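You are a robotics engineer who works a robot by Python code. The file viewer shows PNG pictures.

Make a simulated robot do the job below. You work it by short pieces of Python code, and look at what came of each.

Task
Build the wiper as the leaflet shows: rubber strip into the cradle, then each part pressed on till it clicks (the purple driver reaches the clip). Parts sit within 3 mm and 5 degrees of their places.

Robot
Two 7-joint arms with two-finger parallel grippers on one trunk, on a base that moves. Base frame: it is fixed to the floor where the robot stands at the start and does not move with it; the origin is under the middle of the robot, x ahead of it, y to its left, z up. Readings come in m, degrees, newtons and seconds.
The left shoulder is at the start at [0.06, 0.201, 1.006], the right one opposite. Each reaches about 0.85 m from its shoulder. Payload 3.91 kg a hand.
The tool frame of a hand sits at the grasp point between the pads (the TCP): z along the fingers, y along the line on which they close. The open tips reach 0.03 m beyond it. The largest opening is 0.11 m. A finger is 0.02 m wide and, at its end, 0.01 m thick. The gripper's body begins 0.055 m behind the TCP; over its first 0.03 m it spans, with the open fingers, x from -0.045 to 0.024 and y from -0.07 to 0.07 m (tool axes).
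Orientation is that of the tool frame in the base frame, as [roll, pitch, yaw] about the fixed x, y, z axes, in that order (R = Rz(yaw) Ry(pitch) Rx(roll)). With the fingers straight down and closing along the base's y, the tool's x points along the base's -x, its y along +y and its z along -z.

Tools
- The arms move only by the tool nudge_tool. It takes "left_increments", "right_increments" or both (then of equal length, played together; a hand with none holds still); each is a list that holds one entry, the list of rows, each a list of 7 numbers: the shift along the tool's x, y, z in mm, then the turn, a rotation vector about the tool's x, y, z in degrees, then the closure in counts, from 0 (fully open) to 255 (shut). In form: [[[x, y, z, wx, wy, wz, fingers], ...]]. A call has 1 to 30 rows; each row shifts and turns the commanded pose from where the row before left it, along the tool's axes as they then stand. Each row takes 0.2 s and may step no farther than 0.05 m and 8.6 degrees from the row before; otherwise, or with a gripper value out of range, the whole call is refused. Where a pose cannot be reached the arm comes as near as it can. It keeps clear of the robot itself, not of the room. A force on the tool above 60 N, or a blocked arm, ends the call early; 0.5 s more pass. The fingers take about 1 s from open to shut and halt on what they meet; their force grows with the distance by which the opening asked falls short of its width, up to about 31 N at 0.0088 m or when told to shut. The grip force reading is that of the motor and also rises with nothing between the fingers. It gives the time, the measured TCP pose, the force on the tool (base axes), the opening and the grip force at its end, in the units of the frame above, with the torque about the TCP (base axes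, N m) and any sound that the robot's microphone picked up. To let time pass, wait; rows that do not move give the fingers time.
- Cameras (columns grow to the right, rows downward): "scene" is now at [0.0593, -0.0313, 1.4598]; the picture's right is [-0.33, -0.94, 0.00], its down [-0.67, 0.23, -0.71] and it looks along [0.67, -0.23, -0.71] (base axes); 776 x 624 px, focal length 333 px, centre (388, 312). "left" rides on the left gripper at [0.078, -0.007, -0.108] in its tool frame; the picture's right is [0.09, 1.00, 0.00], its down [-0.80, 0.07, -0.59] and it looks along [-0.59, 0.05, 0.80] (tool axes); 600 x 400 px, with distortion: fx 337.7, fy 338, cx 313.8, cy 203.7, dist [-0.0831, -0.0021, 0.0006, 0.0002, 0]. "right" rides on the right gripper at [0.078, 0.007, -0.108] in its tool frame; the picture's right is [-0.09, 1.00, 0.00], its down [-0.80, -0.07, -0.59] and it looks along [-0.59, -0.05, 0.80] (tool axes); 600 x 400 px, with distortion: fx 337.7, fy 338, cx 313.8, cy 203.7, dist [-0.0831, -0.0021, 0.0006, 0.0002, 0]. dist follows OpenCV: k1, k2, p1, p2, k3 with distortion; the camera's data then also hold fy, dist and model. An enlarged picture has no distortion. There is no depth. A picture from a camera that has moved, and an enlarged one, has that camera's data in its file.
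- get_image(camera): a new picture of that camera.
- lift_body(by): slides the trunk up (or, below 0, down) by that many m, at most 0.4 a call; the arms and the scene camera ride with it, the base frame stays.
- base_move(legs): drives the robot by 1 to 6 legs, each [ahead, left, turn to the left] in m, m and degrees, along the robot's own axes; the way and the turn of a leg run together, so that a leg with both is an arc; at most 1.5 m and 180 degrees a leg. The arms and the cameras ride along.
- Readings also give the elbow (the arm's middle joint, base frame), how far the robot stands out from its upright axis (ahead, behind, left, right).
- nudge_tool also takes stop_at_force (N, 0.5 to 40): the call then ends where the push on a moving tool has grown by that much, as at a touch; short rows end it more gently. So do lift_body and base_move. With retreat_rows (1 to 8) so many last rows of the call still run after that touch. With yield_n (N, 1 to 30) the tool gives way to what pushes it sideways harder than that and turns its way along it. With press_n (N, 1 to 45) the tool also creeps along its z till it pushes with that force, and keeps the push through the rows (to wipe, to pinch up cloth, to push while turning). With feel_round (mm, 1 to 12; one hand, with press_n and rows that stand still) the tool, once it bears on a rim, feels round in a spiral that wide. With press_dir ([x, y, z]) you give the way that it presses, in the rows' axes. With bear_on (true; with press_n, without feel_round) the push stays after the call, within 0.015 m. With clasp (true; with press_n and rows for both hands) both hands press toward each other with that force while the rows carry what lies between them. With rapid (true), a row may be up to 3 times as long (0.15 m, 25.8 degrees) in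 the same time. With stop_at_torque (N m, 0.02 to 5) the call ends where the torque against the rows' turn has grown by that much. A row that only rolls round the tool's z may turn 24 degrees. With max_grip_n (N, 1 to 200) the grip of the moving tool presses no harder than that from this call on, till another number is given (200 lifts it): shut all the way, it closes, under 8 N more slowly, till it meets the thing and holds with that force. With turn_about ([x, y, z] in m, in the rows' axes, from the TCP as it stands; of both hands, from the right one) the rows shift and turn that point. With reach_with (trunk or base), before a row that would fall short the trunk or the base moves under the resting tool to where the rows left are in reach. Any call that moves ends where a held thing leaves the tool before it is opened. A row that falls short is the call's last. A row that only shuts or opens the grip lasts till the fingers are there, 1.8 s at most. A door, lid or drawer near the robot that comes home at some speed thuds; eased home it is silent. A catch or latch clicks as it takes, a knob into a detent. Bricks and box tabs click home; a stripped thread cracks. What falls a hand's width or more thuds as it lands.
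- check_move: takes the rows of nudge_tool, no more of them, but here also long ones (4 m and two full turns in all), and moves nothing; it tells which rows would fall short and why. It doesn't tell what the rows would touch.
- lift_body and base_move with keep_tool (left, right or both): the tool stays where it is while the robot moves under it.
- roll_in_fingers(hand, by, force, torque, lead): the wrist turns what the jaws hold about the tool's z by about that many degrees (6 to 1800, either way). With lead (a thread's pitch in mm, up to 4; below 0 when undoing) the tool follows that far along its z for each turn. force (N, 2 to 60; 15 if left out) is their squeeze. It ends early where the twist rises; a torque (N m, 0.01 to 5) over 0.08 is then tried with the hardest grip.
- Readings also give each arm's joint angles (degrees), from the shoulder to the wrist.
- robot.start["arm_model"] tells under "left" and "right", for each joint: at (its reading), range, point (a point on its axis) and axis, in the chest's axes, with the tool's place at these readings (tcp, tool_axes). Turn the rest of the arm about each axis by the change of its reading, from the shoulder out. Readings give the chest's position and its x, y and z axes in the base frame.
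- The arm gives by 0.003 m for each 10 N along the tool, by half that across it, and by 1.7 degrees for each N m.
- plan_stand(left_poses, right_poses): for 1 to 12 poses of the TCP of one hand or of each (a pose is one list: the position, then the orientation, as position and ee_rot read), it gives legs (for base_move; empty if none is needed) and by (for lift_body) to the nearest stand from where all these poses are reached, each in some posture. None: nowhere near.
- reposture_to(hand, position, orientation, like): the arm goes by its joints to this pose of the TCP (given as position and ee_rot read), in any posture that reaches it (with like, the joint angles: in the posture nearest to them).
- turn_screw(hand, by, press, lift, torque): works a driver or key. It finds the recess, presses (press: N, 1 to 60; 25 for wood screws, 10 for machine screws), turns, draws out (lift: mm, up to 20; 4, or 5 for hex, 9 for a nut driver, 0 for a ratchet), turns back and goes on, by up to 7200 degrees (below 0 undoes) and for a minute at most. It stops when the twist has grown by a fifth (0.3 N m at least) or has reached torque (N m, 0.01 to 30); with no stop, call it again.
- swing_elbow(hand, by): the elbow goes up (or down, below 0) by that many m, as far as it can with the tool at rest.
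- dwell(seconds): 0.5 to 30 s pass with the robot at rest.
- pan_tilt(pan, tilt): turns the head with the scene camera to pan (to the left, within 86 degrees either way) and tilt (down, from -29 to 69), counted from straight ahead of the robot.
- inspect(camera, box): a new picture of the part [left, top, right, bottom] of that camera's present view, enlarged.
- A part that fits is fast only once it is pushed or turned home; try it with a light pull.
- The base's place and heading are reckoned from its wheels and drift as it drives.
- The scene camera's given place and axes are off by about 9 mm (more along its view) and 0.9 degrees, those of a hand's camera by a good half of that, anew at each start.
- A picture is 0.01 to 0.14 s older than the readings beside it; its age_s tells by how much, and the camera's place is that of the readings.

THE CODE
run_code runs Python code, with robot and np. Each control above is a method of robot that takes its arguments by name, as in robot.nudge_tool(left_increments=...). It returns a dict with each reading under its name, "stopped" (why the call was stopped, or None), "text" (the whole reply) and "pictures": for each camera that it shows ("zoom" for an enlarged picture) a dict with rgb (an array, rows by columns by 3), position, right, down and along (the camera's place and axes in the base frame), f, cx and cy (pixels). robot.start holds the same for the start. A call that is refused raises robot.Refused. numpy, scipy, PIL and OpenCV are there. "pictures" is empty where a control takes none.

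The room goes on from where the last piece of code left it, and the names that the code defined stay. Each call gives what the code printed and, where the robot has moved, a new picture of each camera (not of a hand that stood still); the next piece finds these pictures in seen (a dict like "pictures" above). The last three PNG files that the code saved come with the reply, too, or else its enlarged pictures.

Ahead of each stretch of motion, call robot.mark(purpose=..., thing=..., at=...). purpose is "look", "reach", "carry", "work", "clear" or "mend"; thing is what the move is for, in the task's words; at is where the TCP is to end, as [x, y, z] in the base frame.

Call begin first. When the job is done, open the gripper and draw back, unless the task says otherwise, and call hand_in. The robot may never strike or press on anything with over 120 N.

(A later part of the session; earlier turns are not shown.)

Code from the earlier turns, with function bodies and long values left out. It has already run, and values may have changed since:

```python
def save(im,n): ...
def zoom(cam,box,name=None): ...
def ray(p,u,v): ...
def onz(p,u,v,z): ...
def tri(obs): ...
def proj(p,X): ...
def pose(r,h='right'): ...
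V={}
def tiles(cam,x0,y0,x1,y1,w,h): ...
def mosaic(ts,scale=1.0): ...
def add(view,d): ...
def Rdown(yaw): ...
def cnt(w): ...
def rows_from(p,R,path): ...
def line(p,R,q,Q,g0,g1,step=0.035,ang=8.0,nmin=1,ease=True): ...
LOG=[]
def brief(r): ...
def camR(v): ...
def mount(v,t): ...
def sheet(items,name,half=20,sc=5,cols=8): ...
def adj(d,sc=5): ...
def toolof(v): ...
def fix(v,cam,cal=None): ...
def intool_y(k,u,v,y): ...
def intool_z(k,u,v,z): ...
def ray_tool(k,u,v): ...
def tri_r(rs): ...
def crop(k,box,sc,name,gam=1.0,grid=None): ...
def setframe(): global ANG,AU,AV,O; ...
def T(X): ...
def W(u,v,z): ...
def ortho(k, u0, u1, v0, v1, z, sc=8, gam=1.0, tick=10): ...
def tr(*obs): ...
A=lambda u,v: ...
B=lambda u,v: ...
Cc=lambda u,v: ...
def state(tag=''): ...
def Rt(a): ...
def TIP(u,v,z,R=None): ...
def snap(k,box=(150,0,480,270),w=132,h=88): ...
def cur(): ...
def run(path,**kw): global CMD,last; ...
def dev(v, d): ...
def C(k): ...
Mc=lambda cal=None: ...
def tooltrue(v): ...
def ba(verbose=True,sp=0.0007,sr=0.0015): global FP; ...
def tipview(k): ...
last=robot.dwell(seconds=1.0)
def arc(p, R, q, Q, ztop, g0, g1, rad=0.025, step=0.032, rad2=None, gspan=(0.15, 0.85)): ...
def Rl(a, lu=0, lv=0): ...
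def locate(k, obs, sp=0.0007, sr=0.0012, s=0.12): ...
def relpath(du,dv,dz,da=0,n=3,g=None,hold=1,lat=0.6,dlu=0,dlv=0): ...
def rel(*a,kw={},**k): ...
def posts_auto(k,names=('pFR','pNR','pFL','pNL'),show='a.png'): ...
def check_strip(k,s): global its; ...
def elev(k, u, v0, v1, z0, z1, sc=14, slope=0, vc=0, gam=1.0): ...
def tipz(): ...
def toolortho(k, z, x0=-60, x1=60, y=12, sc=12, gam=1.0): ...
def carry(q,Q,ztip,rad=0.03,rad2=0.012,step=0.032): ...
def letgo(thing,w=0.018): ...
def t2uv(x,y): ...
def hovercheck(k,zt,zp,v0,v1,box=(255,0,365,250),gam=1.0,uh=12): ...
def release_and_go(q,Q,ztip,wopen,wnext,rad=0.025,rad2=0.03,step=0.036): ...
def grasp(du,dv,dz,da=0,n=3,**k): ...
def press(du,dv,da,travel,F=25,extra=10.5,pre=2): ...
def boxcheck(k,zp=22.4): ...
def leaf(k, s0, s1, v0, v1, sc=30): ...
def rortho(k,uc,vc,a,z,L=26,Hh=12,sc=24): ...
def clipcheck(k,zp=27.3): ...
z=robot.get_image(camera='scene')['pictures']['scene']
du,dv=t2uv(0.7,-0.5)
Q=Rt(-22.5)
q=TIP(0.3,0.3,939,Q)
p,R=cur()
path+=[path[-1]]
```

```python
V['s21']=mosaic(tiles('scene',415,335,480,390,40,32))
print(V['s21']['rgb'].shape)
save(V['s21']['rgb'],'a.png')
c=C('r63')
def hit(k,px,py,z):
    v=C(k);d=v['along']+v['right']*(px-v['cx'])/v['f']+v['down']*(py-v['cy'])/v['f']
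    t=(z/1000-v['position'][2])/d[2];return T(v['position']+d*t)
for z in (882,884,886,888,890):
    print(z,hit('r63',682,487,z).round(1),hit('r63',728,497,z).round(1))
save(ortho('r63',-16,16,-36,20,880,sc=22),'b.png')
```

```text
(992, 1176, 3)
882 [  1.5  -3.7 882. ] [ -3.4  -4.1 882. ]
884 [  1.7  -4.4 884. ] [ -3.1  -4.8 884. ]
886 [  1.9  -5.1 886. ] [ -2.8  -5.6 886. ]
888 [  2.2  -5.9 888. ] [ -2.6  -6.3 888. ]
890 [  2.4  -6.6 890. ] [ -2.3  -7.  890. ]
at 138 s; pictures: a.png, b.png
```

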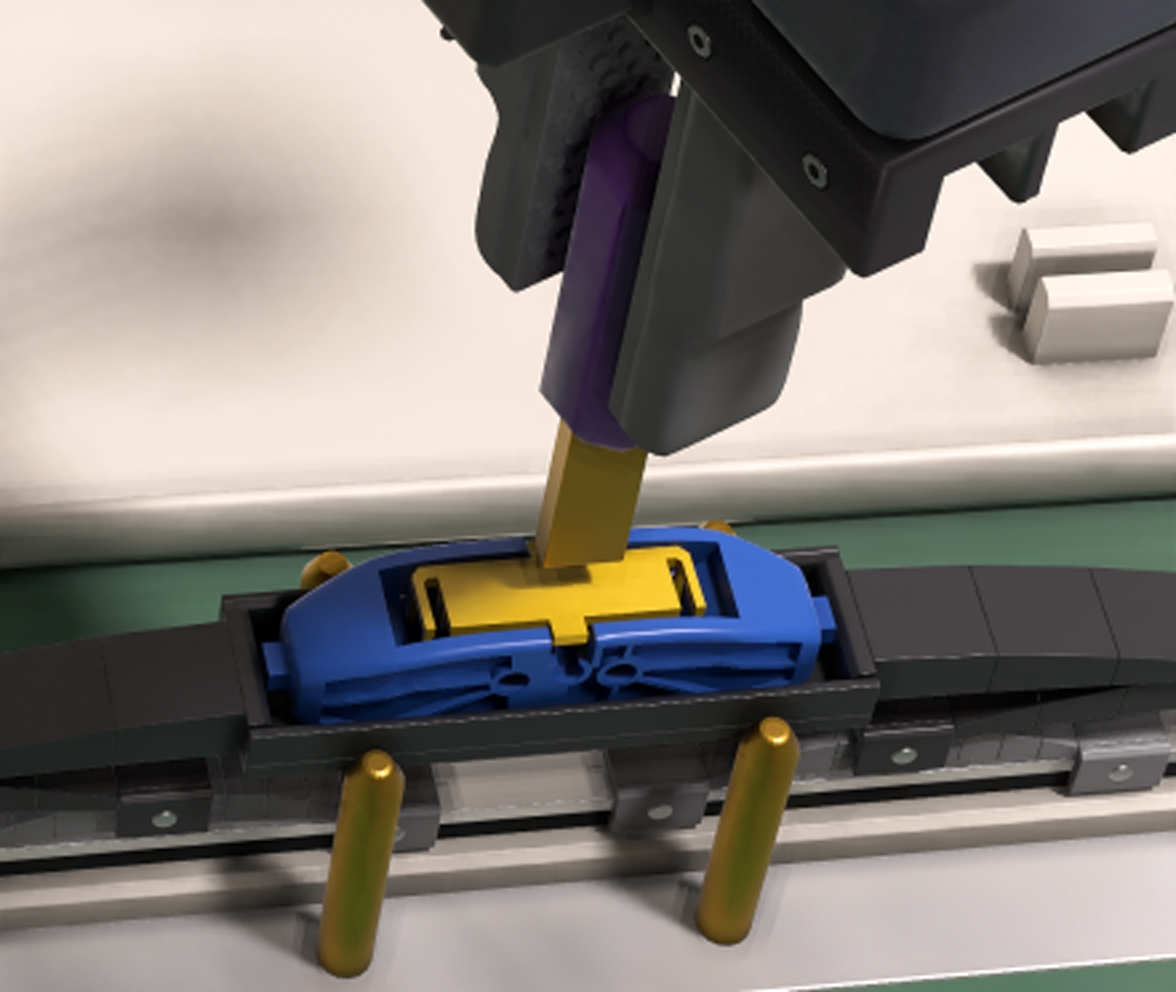

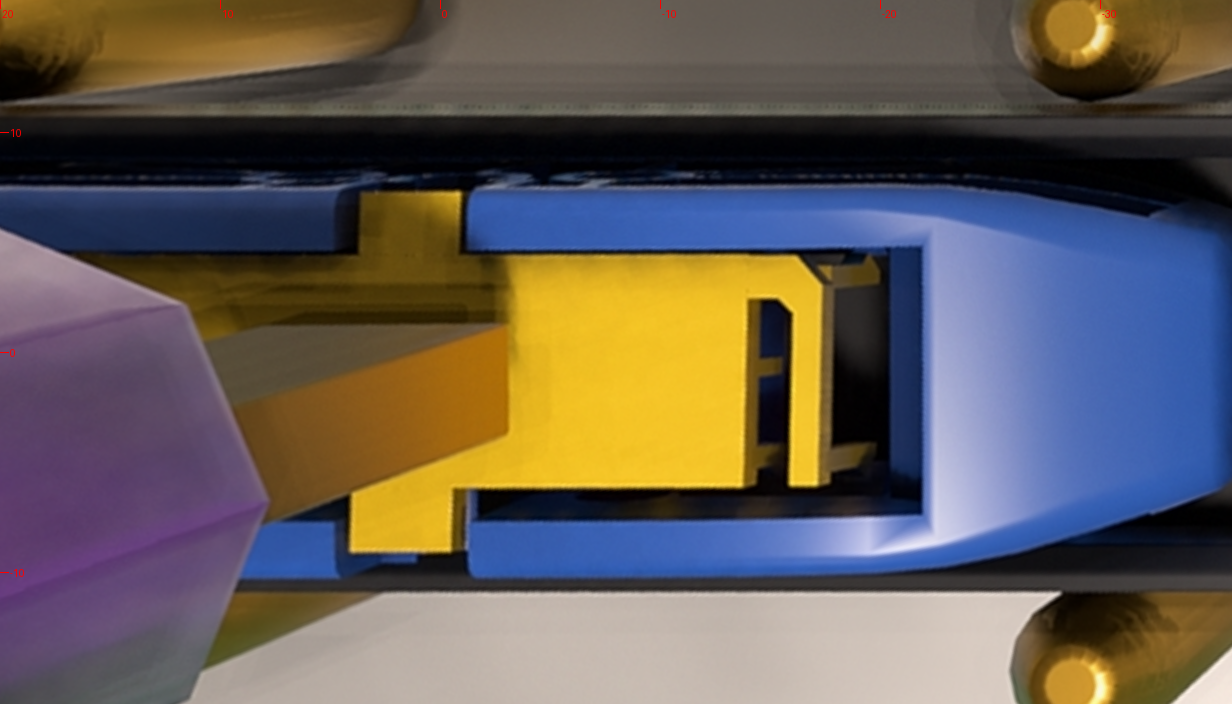

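```python
robot.mark(purpose='work',thing='clip',at=list(TIP(-1.2,0.8,927)))
r=press(-0.6,0.6,0.2,11,F=25)
print(r['text'])
snap('r64',(200,30,430,230),100,67);save(V['r64']['rgb'],'a.png')
V['s22']=mosaic(tiles('scene',415,335,480,390,40,32));save(V['s22']['rgb'],'b.png')
```

```text
t 141.2 pos [0.5689, -0.2291, 0.9565] rot [-179.9, 0.0, -82.5] F [-0.2, -1.0, 4.0] T [0.0, 0.01, -0.01] w 0.0188 gf 31.2 stopped stopped in row 15 (right hand): the force on the tool changed by as much as was asked; the commanded pose now lies on the row's line, as far along as the tool got
   >> right joints allow a turn about the tool's z of: [270.0, -90.0] | heard: snap | stopped in row 15 (right hand): the force on the tool changed by as much as was asked; the commanded pose now lies on the row's line, as far along as the tool got
   err uvz mm [ 2.18  1.6  11.79]
   tip uvz [  0.93   2.37 927.7 ] turn(du/dv deg) -22.19 lean u,v deg [0.25 0.23]
time_s: 141.2
left_position: [0.6188, 0.1324, 1.1125]
left_ee_rot: [-180.0, -0.1, 179.9]
left_ft_force: [-0.4, 0.5, 1.0]
left_wrist_torque: [0.0, 0.01, 0.02]
left_width: 0.1099
left_finger_force: 0.2
left_joint angles: [-29.4, 22.9, 1.4, 77.9, -17.7, 89.8, 32.5]
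left_elbow: [0.3537, 0.3015, 1.3168]
right_position: [0.5689, -0.2291, 0.9565]
right_ee_rot: [-179.9, 0.0, -82.5]
right_ft_force: [-0.2, -1.0, 4.0]
right_wrist_torque: [0.0, 0.01, -0.01]
right_width: 0.0188
right_finger_force: 31.2
right_joint angles: [9.6, 10.0, 6.7, 110.5, -24.5, 60.5, -88.4]
right_elbow: [0.2962, -0.2701, 1.3195]
right joints allow a turn about the tool's z of: [270.0, -90.0]
trunk travel left (down, up): [-0.45, 0.14]
robot x, y, heading: [0.1807, 0.0512, -0.1]
stands out: [0.491, 0.287, 0.322, 0.391]
chest position: [0.1817, 0.0532, 1.0052]
chest axes: [[1.0, -0.0024, -0.0014], [0.0025, 1.0, 0.0004], [0.0014, -0.0004, 1.0]]
head pan, tilt: [-19.2, 45.1]
heard: snap
stopped in row 15 (right hand): the force on the tool changed by as much as was asked; the commanded pose now lies on the row's line, as far along as the tool got
at 141 s; pictures: scene, right, a.png, b.png
```

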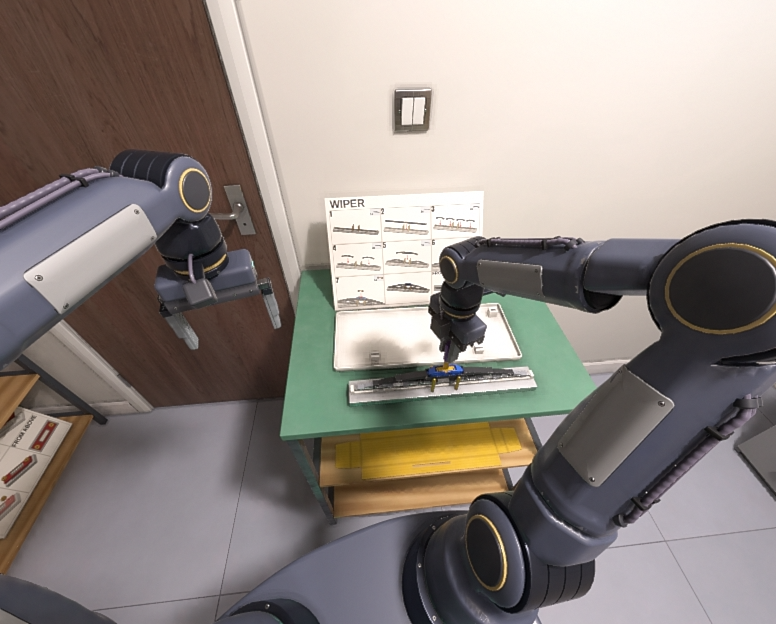

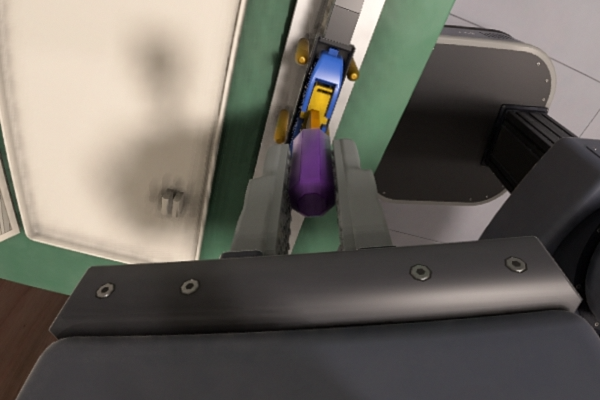

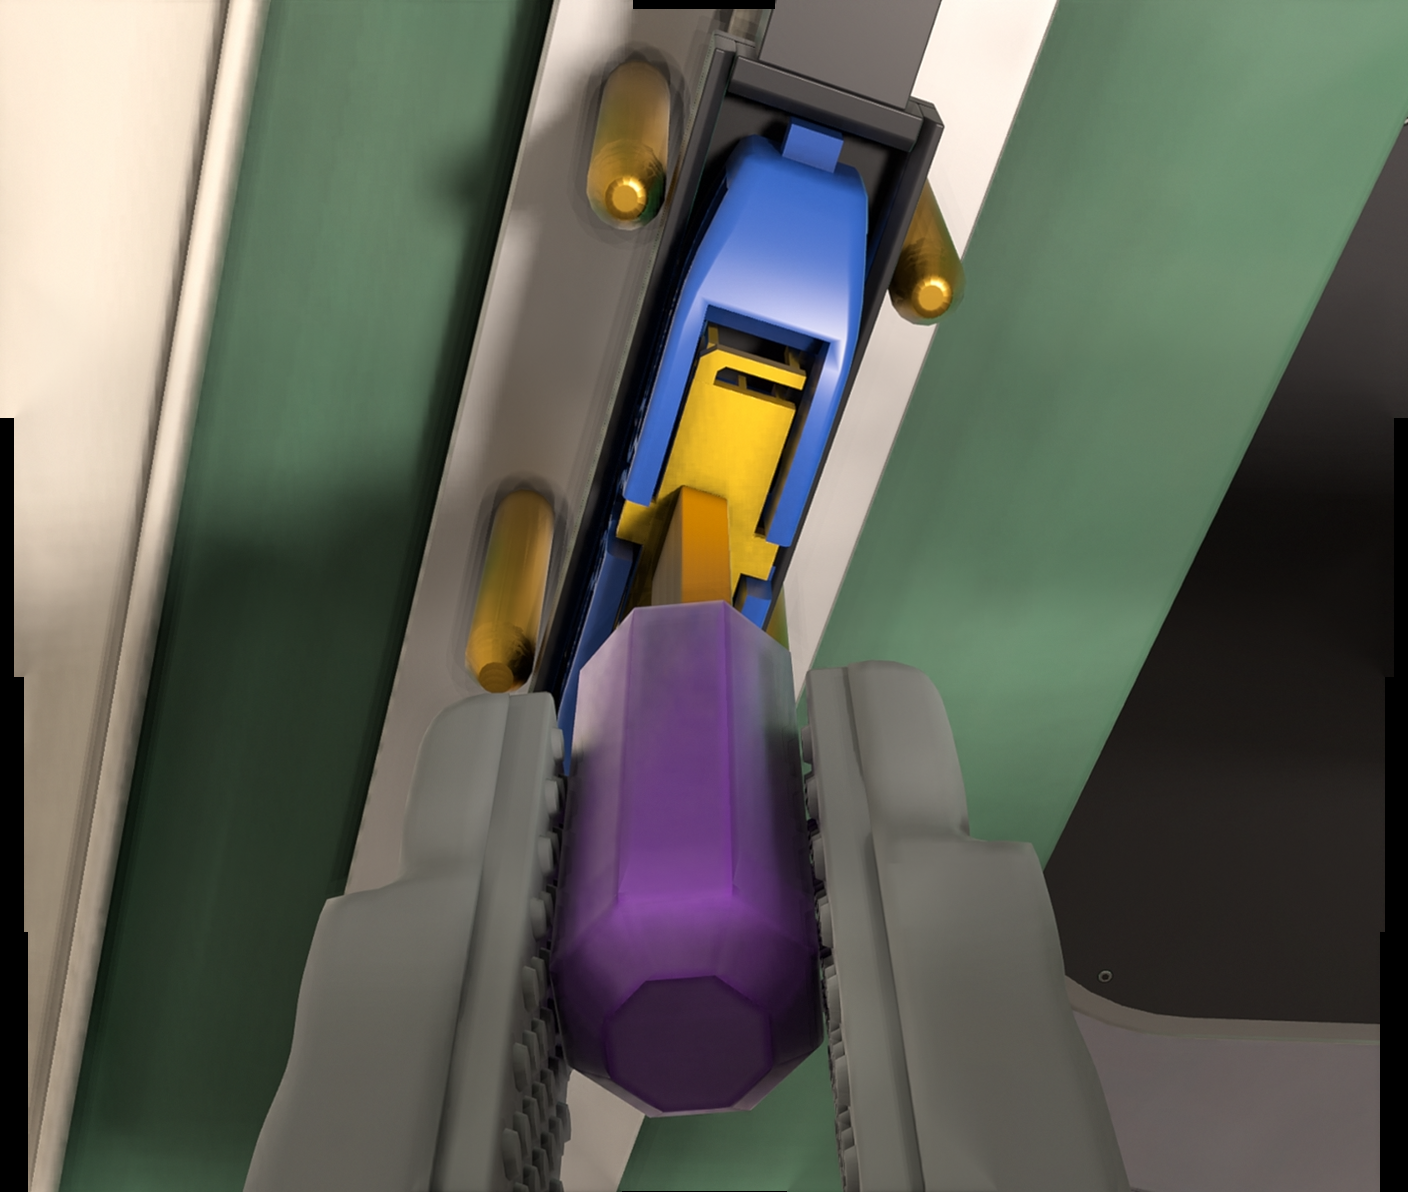

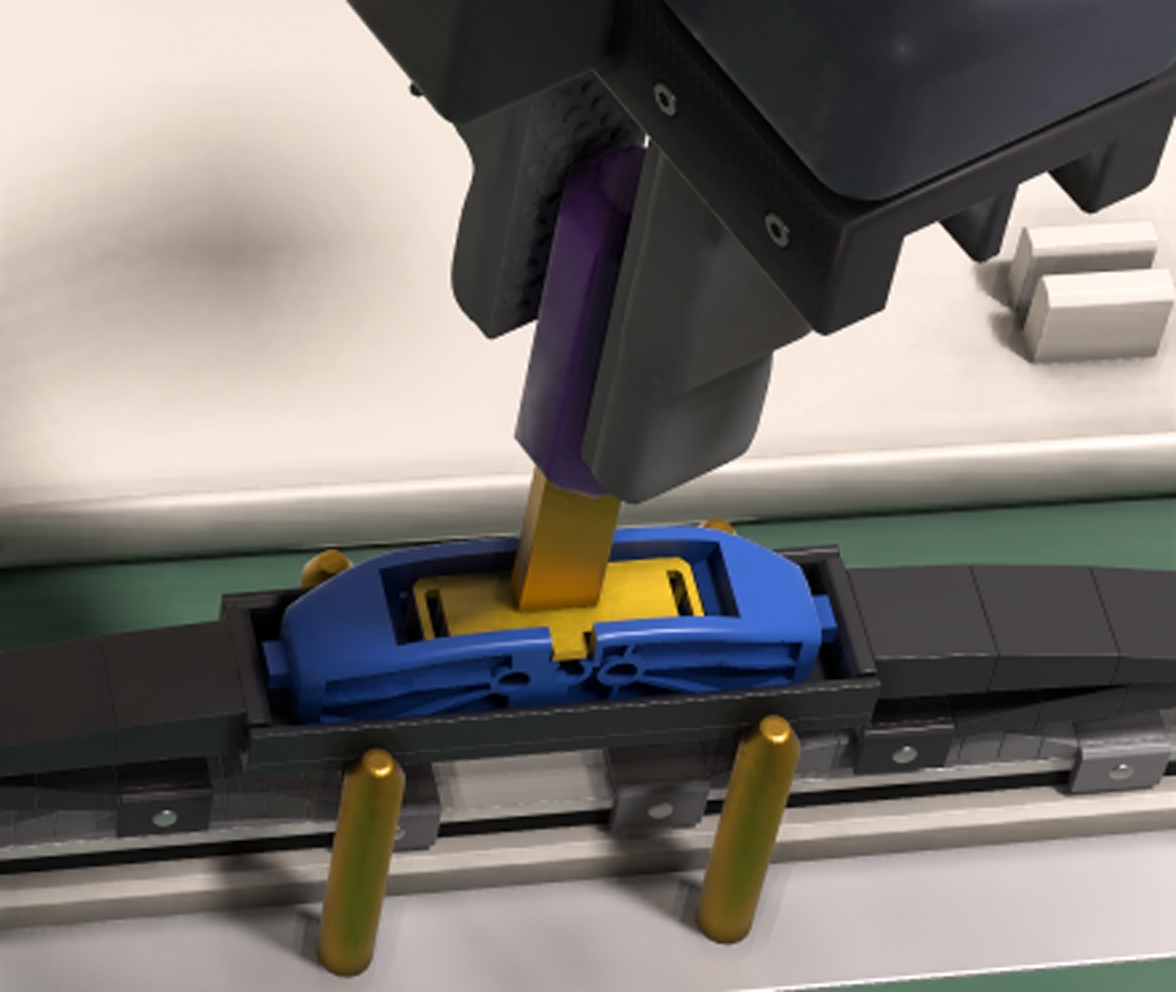

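```python
Q=Rt(-21.15);q=TIP(212.0,-184.7,880,Q)
robot.mark(purpose='carry',thing='purple driver',at=list(TIP(212.0,-184.7,855.3,Q)))
p,R=cur();path=arc(p,R,q,Q,0.950+0.03,255,255,rad=0.012,rad2=0.05,step=0.032);path+=[path[-1]]
print([T(a+b[:,2]*.03).round(0).tolist() for a,b,c in path])
r=run(path)
snap('r65',(200,30,430,230),100,67);save(V['r65']['rgb'],'a.png')
zoom('scene',[470,280,520,325],'b.png')
```

```text
[[1.0, 2.0, 936.0], [4.0, -1.0, 948.0], [18.0, -13.0, 950.0], [35.0, -28.0, 950.0], [54.0, -45.0, 950.0], [75.0, -63.0, 950.0], [96.0, -82.0, 950.0], [119.0, -102.0, 950.0], [141.0, -122.0, 950.0], [163.0, -142.0, 950.0], [184.0, -160.0, 949.0], [201.0, -175.0, 939.0], [210.0, -183.0, 920.0], [212.0, -185.0, 902.0], [212.0, -185.0, 888.0], [212.0, -185.0, 880.0], [212.0, -185.0, 880.0]]
t 145.3 pos [0.7252, -0.462, 0.9099] rot [180.0, -0.1, -83.5] F [-0.8, -0.8, -0.9] T [0.03, 0.01, -0.05] w 0.0188 gf 30.8 stopped None
   >> right joints allow a turn about the tool's z of: [320.0, -60.0]
   err uvz mm [-1.31  0.66 -0.51]
   tip uvz [ 210.69 -184.04  879.49] turn(du/dv deg) -21.36 lean u,v deg [ 0.14 -0.05]
at 145 s; pictures: scene, right, a.png, b.png
```

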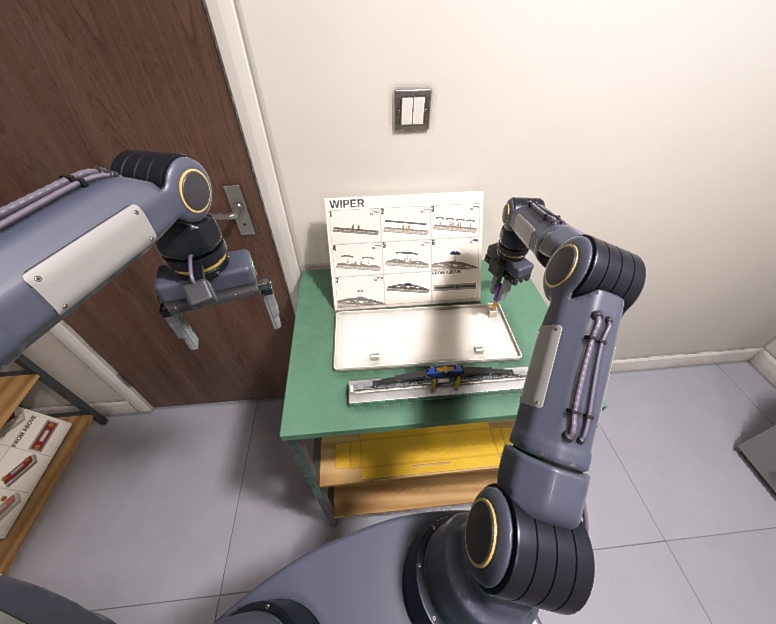

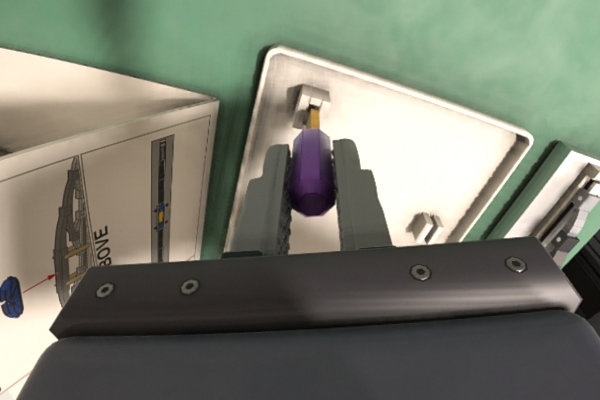

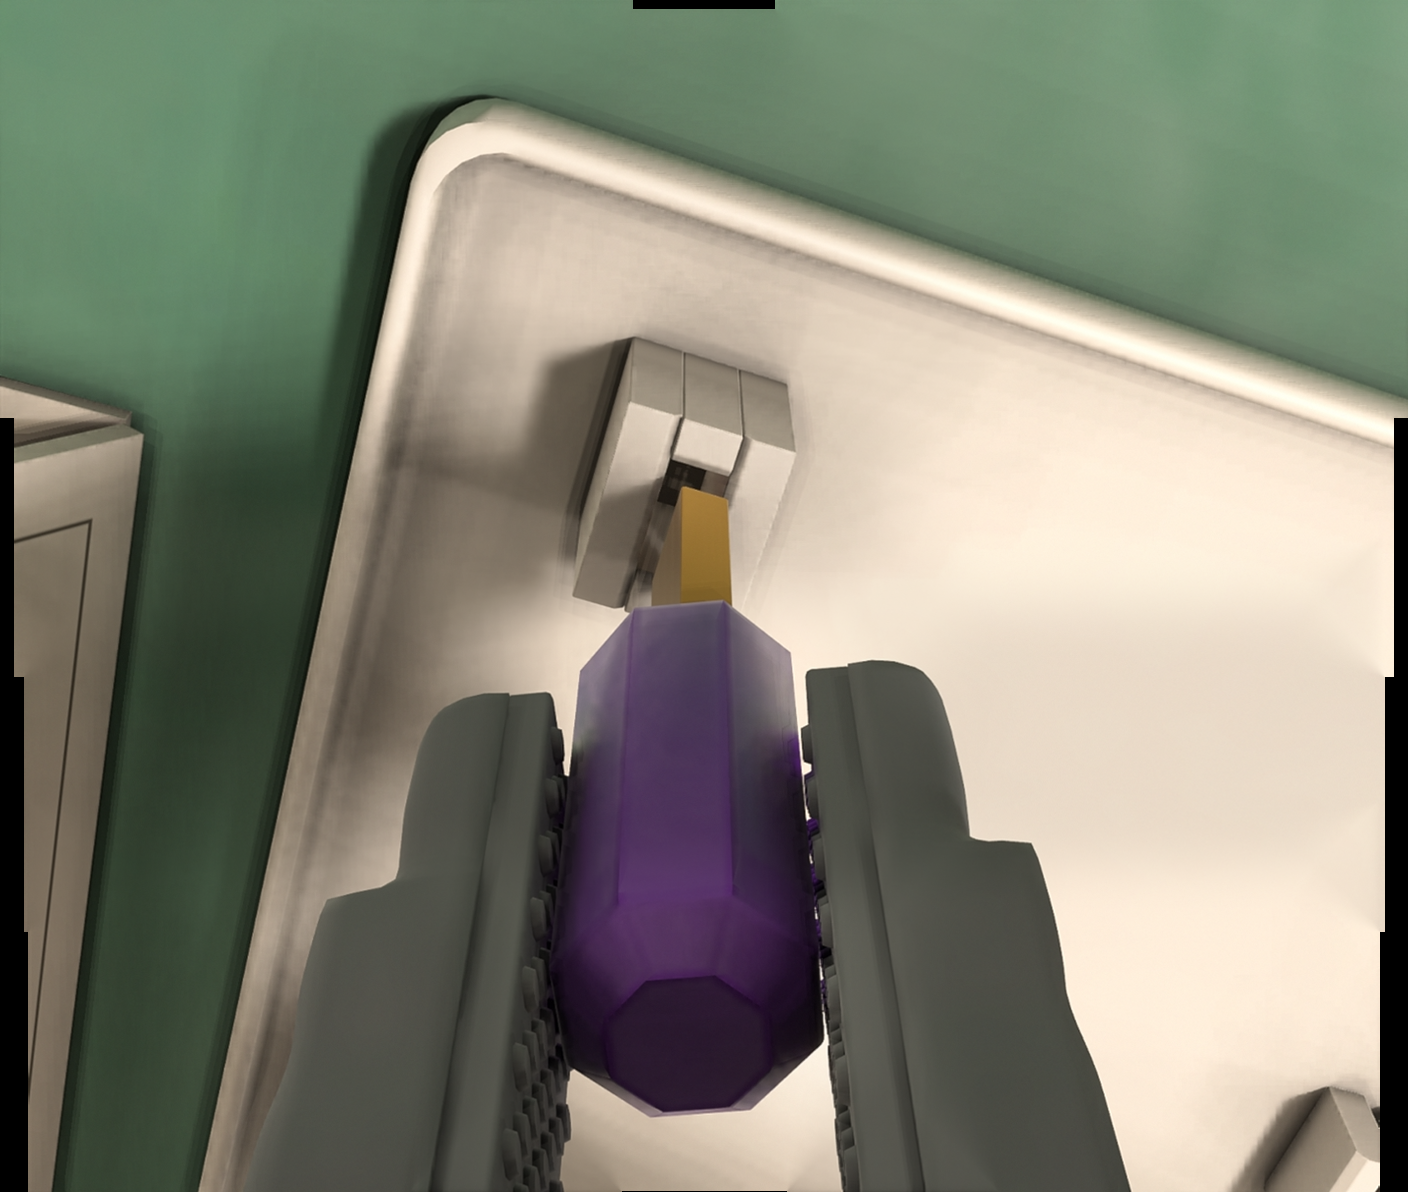

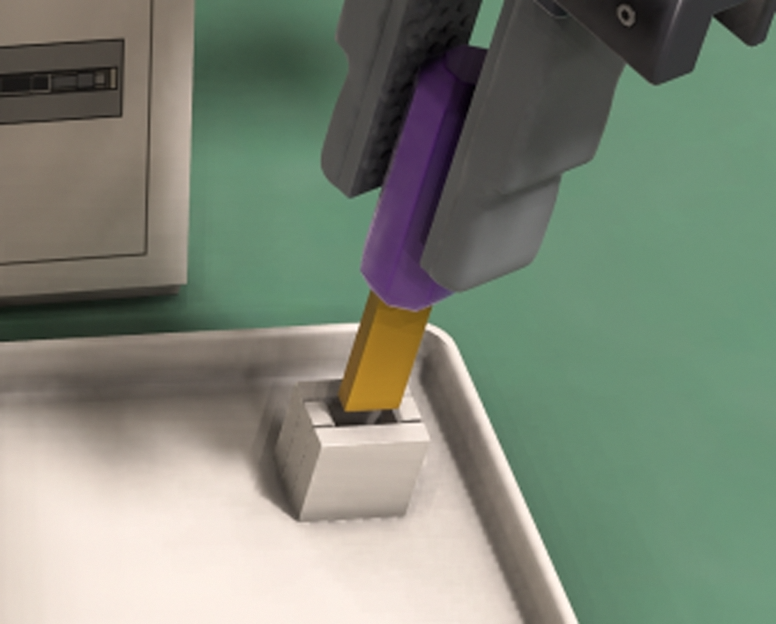

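```python
pts62=[(749,312),(934,366),(806,326),(875,348)]
pts65=[(630,402),(795,452),(682,416),(743,436)]
for k,pts in (('r62',pts62),('r65',pts65)):
    tipview(k)
    p,R=tooltrue(C(k));tip=T(p+R[:,2]*0.081)
    print(k,'blade tip',tip.round(2))
    for x,y in pts:
        h=hit(k,x,y,821.3);print('   ',h.round(2),(h-tip).round(2))
print(hit('r65',682,487,828.5).round(2),hit('r65',728,497,828.5).round(2))
save(np.vstack([ortho('r62',197,227,-202,-166,821.3,sc=20),ortho('r65',197,227,-202,-166,821.3,sc=20)]),'a.png')
```

```text
r62 tip [ 212.01 -184.66  855.31] turn -21.14 lean [ 0.   -0.14]
r62 blade tip [ 212.01 -184.78  804.31]
    [ 220.08 -194.83  821.3 ] [  8.07 -10.05  16.99]
    [ 202.05 -194.52  821.3 ] [-9.96 -9.73 16.99]
    [ 214.66 -194.98  821.3 ] [  2.65 -10.19  16.99]
    [ 207.89 -194.69  821.3 ] [-4.12 -9.91 16.99]
r65 tip [ 210.69 -184.04  879.49] turn -21.36 lean [ 0.14 -0.05]
r65 blade tip [ 210.81 -184.09  828.49]
    [ 219.97 -194.32  821.3 ] [  9.16 -10.24  -7.19]
    [ 202.12 -194.05  821.3 ] [-8.69 -9.97 -7.19]
    [ 214.46 -194.41  821.3 ] [  3.64 -10.33  -7.19]
    [ 207.82 -194.16  821.3 ] [ -3.   -10.08  -7.19]
[ 213.12 -189.8   828.5 ] [ 208.33 -190.09  828.5 ]
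at 145 s; pictures: a.png
```

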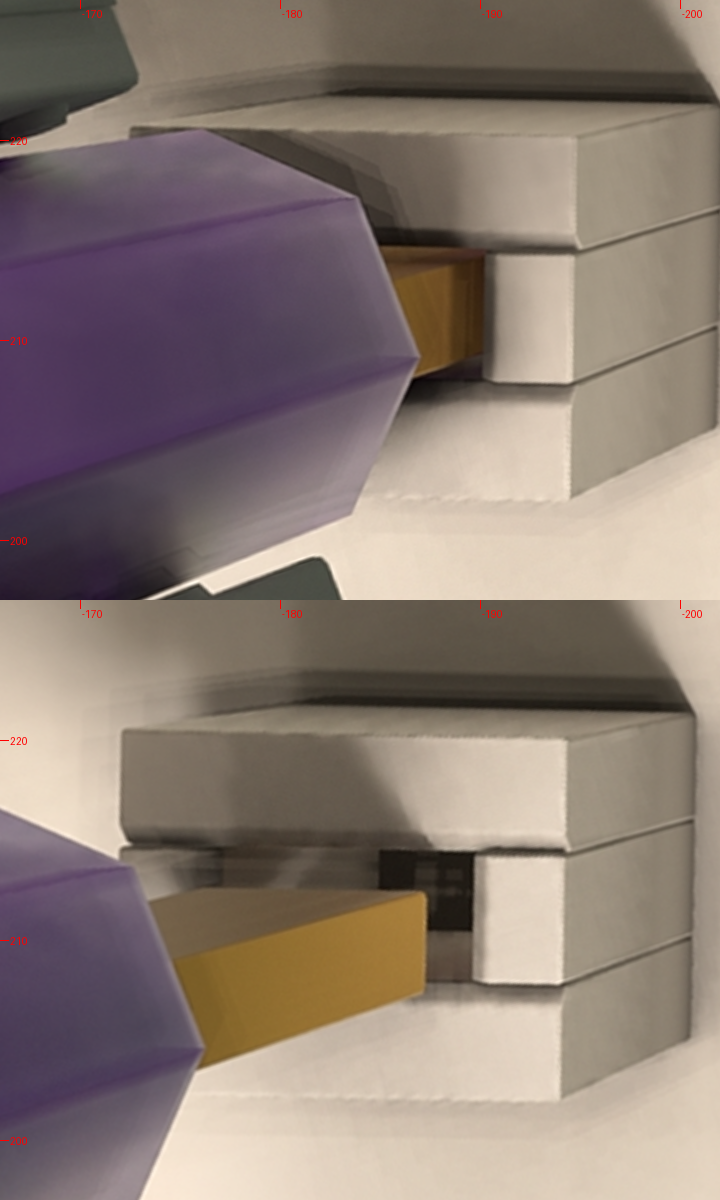

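```python
robot.mark(purpose='carry',thing='purple driver',at=list(TIP(211.2,-183.3,855.3)))
a=relpath(0.4,0.9,-2.5,0.2,n=1,hold=0,lat=0.5);q,Q,g=a[-1]
path=a+[(q-np.array([0,0,d/1000]),Q,g) for d in (3,6,10,14,18,20.5,22,23.2)];path.append(path[-1])
r=run(path,stop_at_force=6)
snap('r66',(200,30,430,230),100,67);save(V['r66']['rgb'],'a.png')
zoom('scene',[470,280,520,325],'b.png')
```

```text
t 147.7 pos [0.7248, -0.4629, 0.8836] rot [179.9, -0.3, -83.9] F [0.2, 0.3, 1.0] T [0.03, -0.05, -0.01] w 0.0188 gf 31.1 stopped None
   >> right joints allow a turn about the tool's z of: [320.0, -60.0]
   err uvz mm [-0.58 -2.55  1.34]
   tip uvz [ 210.51 -185.69  855.13] turn(du/dv deg) -20.89 lean u,v deg [ 0.17 -0.24]
at 148 s; pictures: scene, right, a.png, b.png
```

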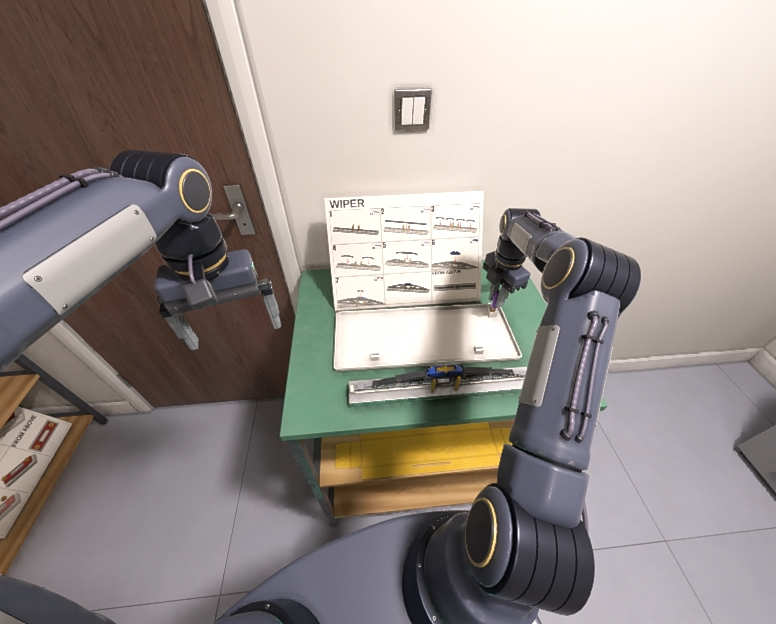

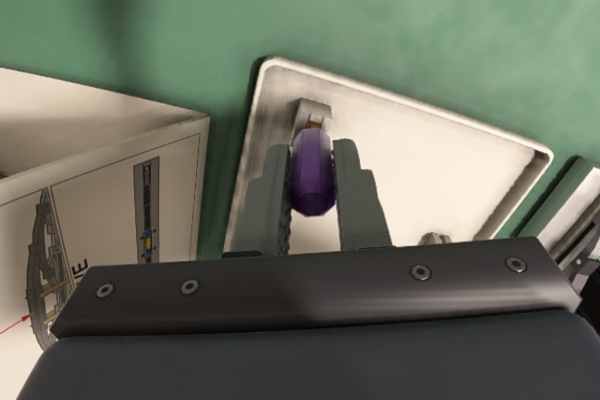

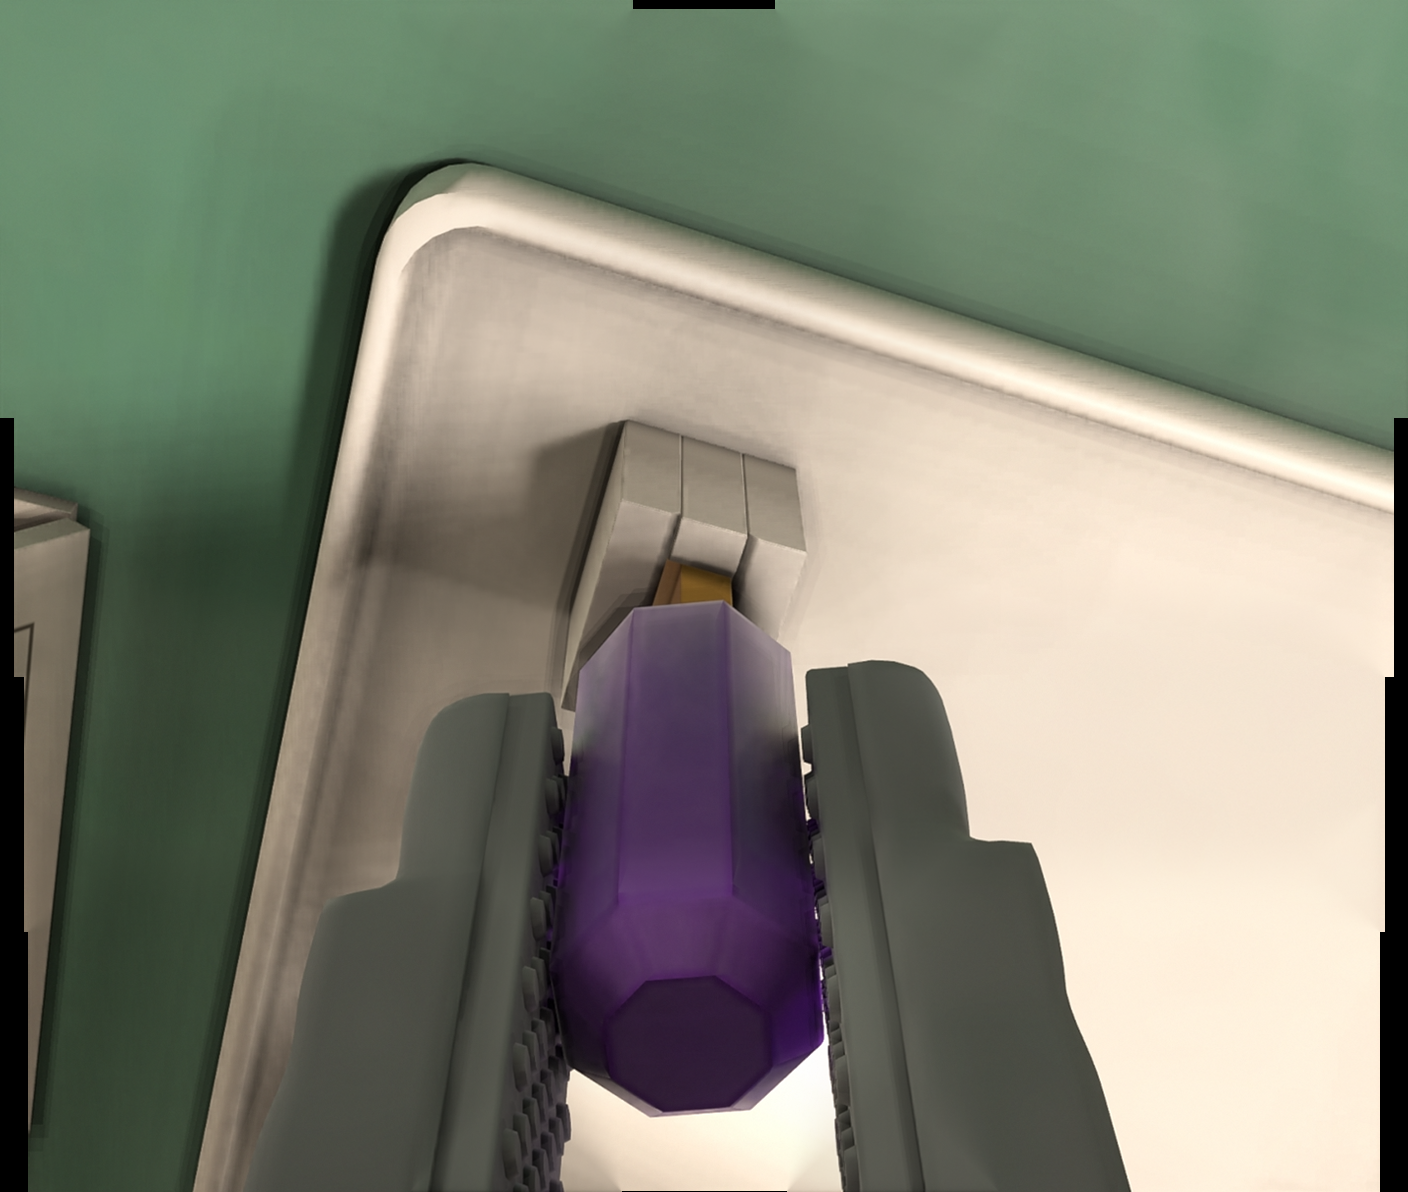

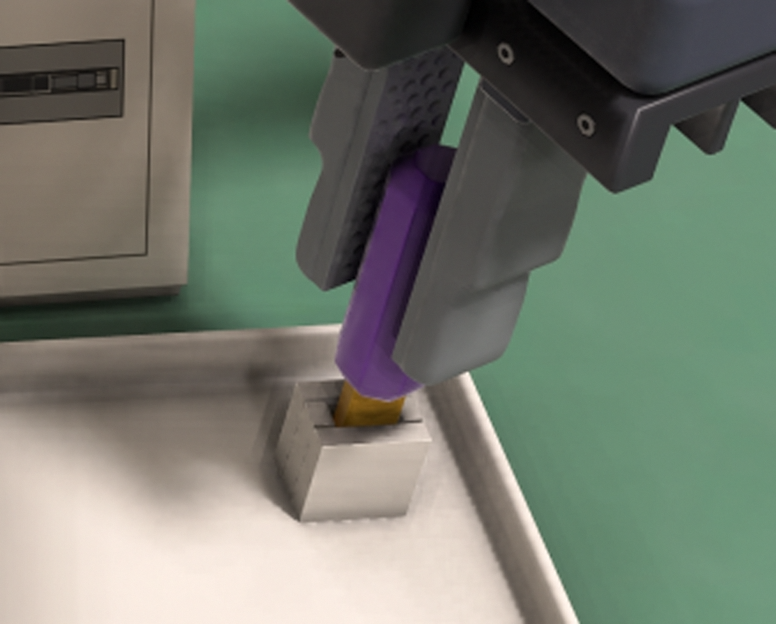

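```python
p,R=cur();q=TIP(110,-130,985,R)
robot.mark(purpose='clear',thing='purple driver',at=list(q))
g=cnt(0.045)
path=[(p,R,g)]+arc(p,R,q,R,0.985+0.03,g,g,rad=0.07,step=0.036);path.append(path[-1])
print([T(a+b[:,2]*.03).round(0).tolist() for a,b,c in path])
r=run(path)
zoom('scene',[470,280,520,325],'b.png')
V['s23']=mosaic(tiles('scene',335,335,550,410,72,58));save(V['s23']['rgb'],'a.png');print(V['s23']['rgb'].shape)
```

```text
[[211.0, -186.0, 855.0], [211.0, -186.0, 867.0], [211.0, -186.0, 889.0], [211.0, -186.0, 917.0], [208.0, -184.0, 949.0], [191.0, -175.0, 976.0], [164.0, -160.0, 985.0], [139.0, -146.0, 985.0], [120.0, -136.0, 985.0], [110.0, -130.0, 985.0], [110.0, -130.0, 985.0]]
t 150.6 pos [0.6412, -0.386, 1.0138] rot [179.9, -0.3, -83.9] F [-0.4, -0.1, 0.2] T [0.05, 0.01, -0.05] w 0.045 gf 0.1 stopped None
   >> right joints allow a turn about the tool's z of: [340.0, -60.0]
   err uvz mm [ 1.22 -1.84  0.13]
   tip uvz [ 111.22 -131.84  985.13] turn(du/dv deg) -20.87 lean u,v deg [ 0.07 -0.18]
(806, 2314, 3)
at 151 s; pictures: scene, right, b.png
```

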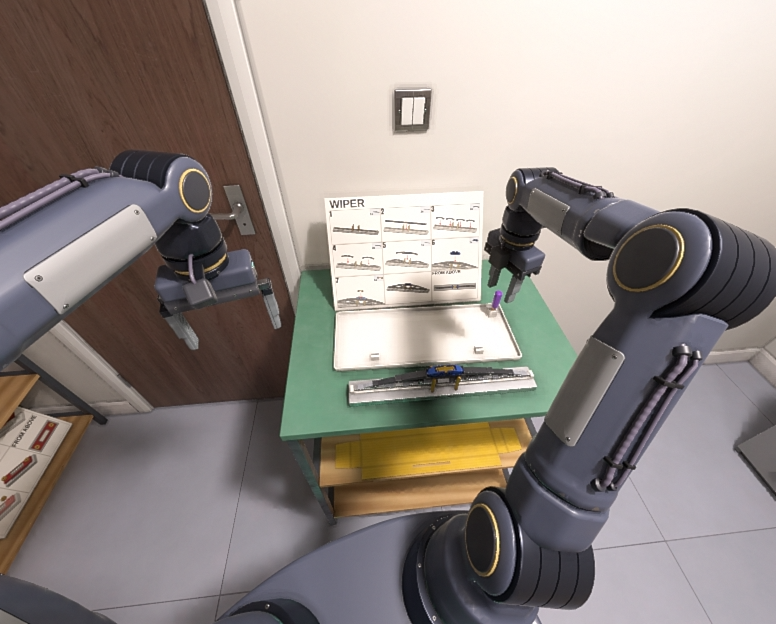

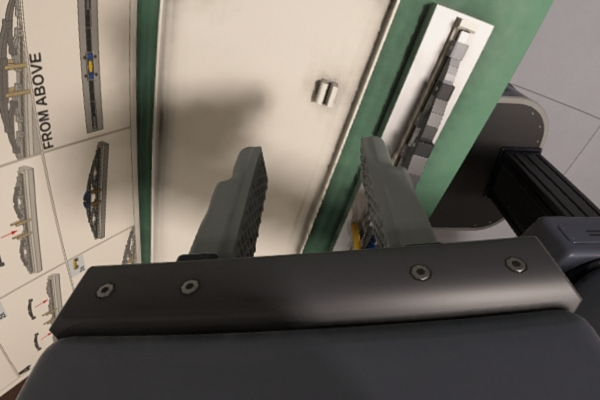

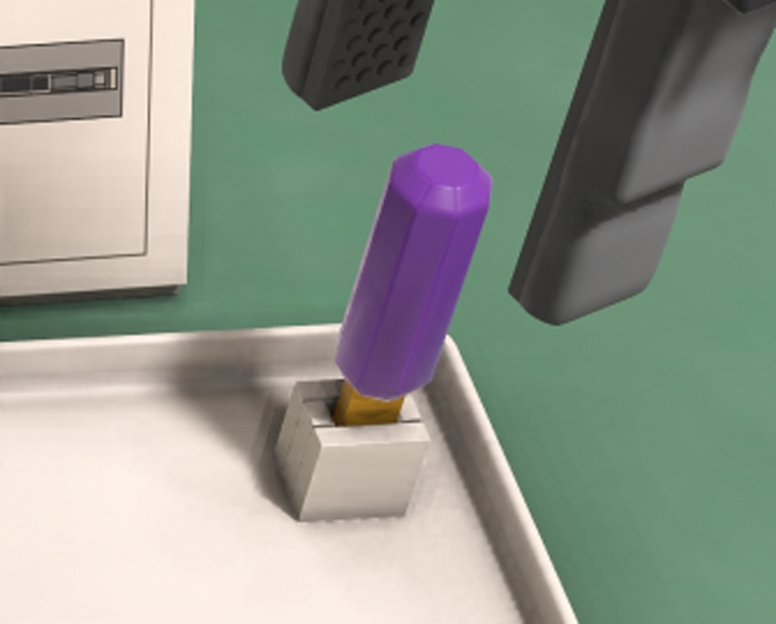

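```python
im=V['s23']['rgb'];print(im.shape)
save(np.vstack([im[150:760,50:1250],im[100:710,1064:2264]]),'a.png')
L=mosaic(tiles('scene',325,188,490,312,72,58));print(L['rgb'].shape)
save(L['rgb'],'b.png')
zoom('scene',[420,350,475,390],'c.png')
print([ (i,[l for l in t.split('\n') if l.startswith('heard')]) for i,(c,t) in enumerate(LOG) if 'heard' in t])
```

```text
(806, 2314, 3)
(1334, 1776, 3)
[(16, ['heard: snap']), (22, ['heard: snap']), (29, ['heard: snap']), (34, ['heard: snap']), (39, ['heard: snap']), (44, ['heard: snap']), (50, ['heard: snap']), (57, ['heard: snap']), (70, ['heard: snap'])]
at 151 s; pictures: a.png, b.png, c.png
```

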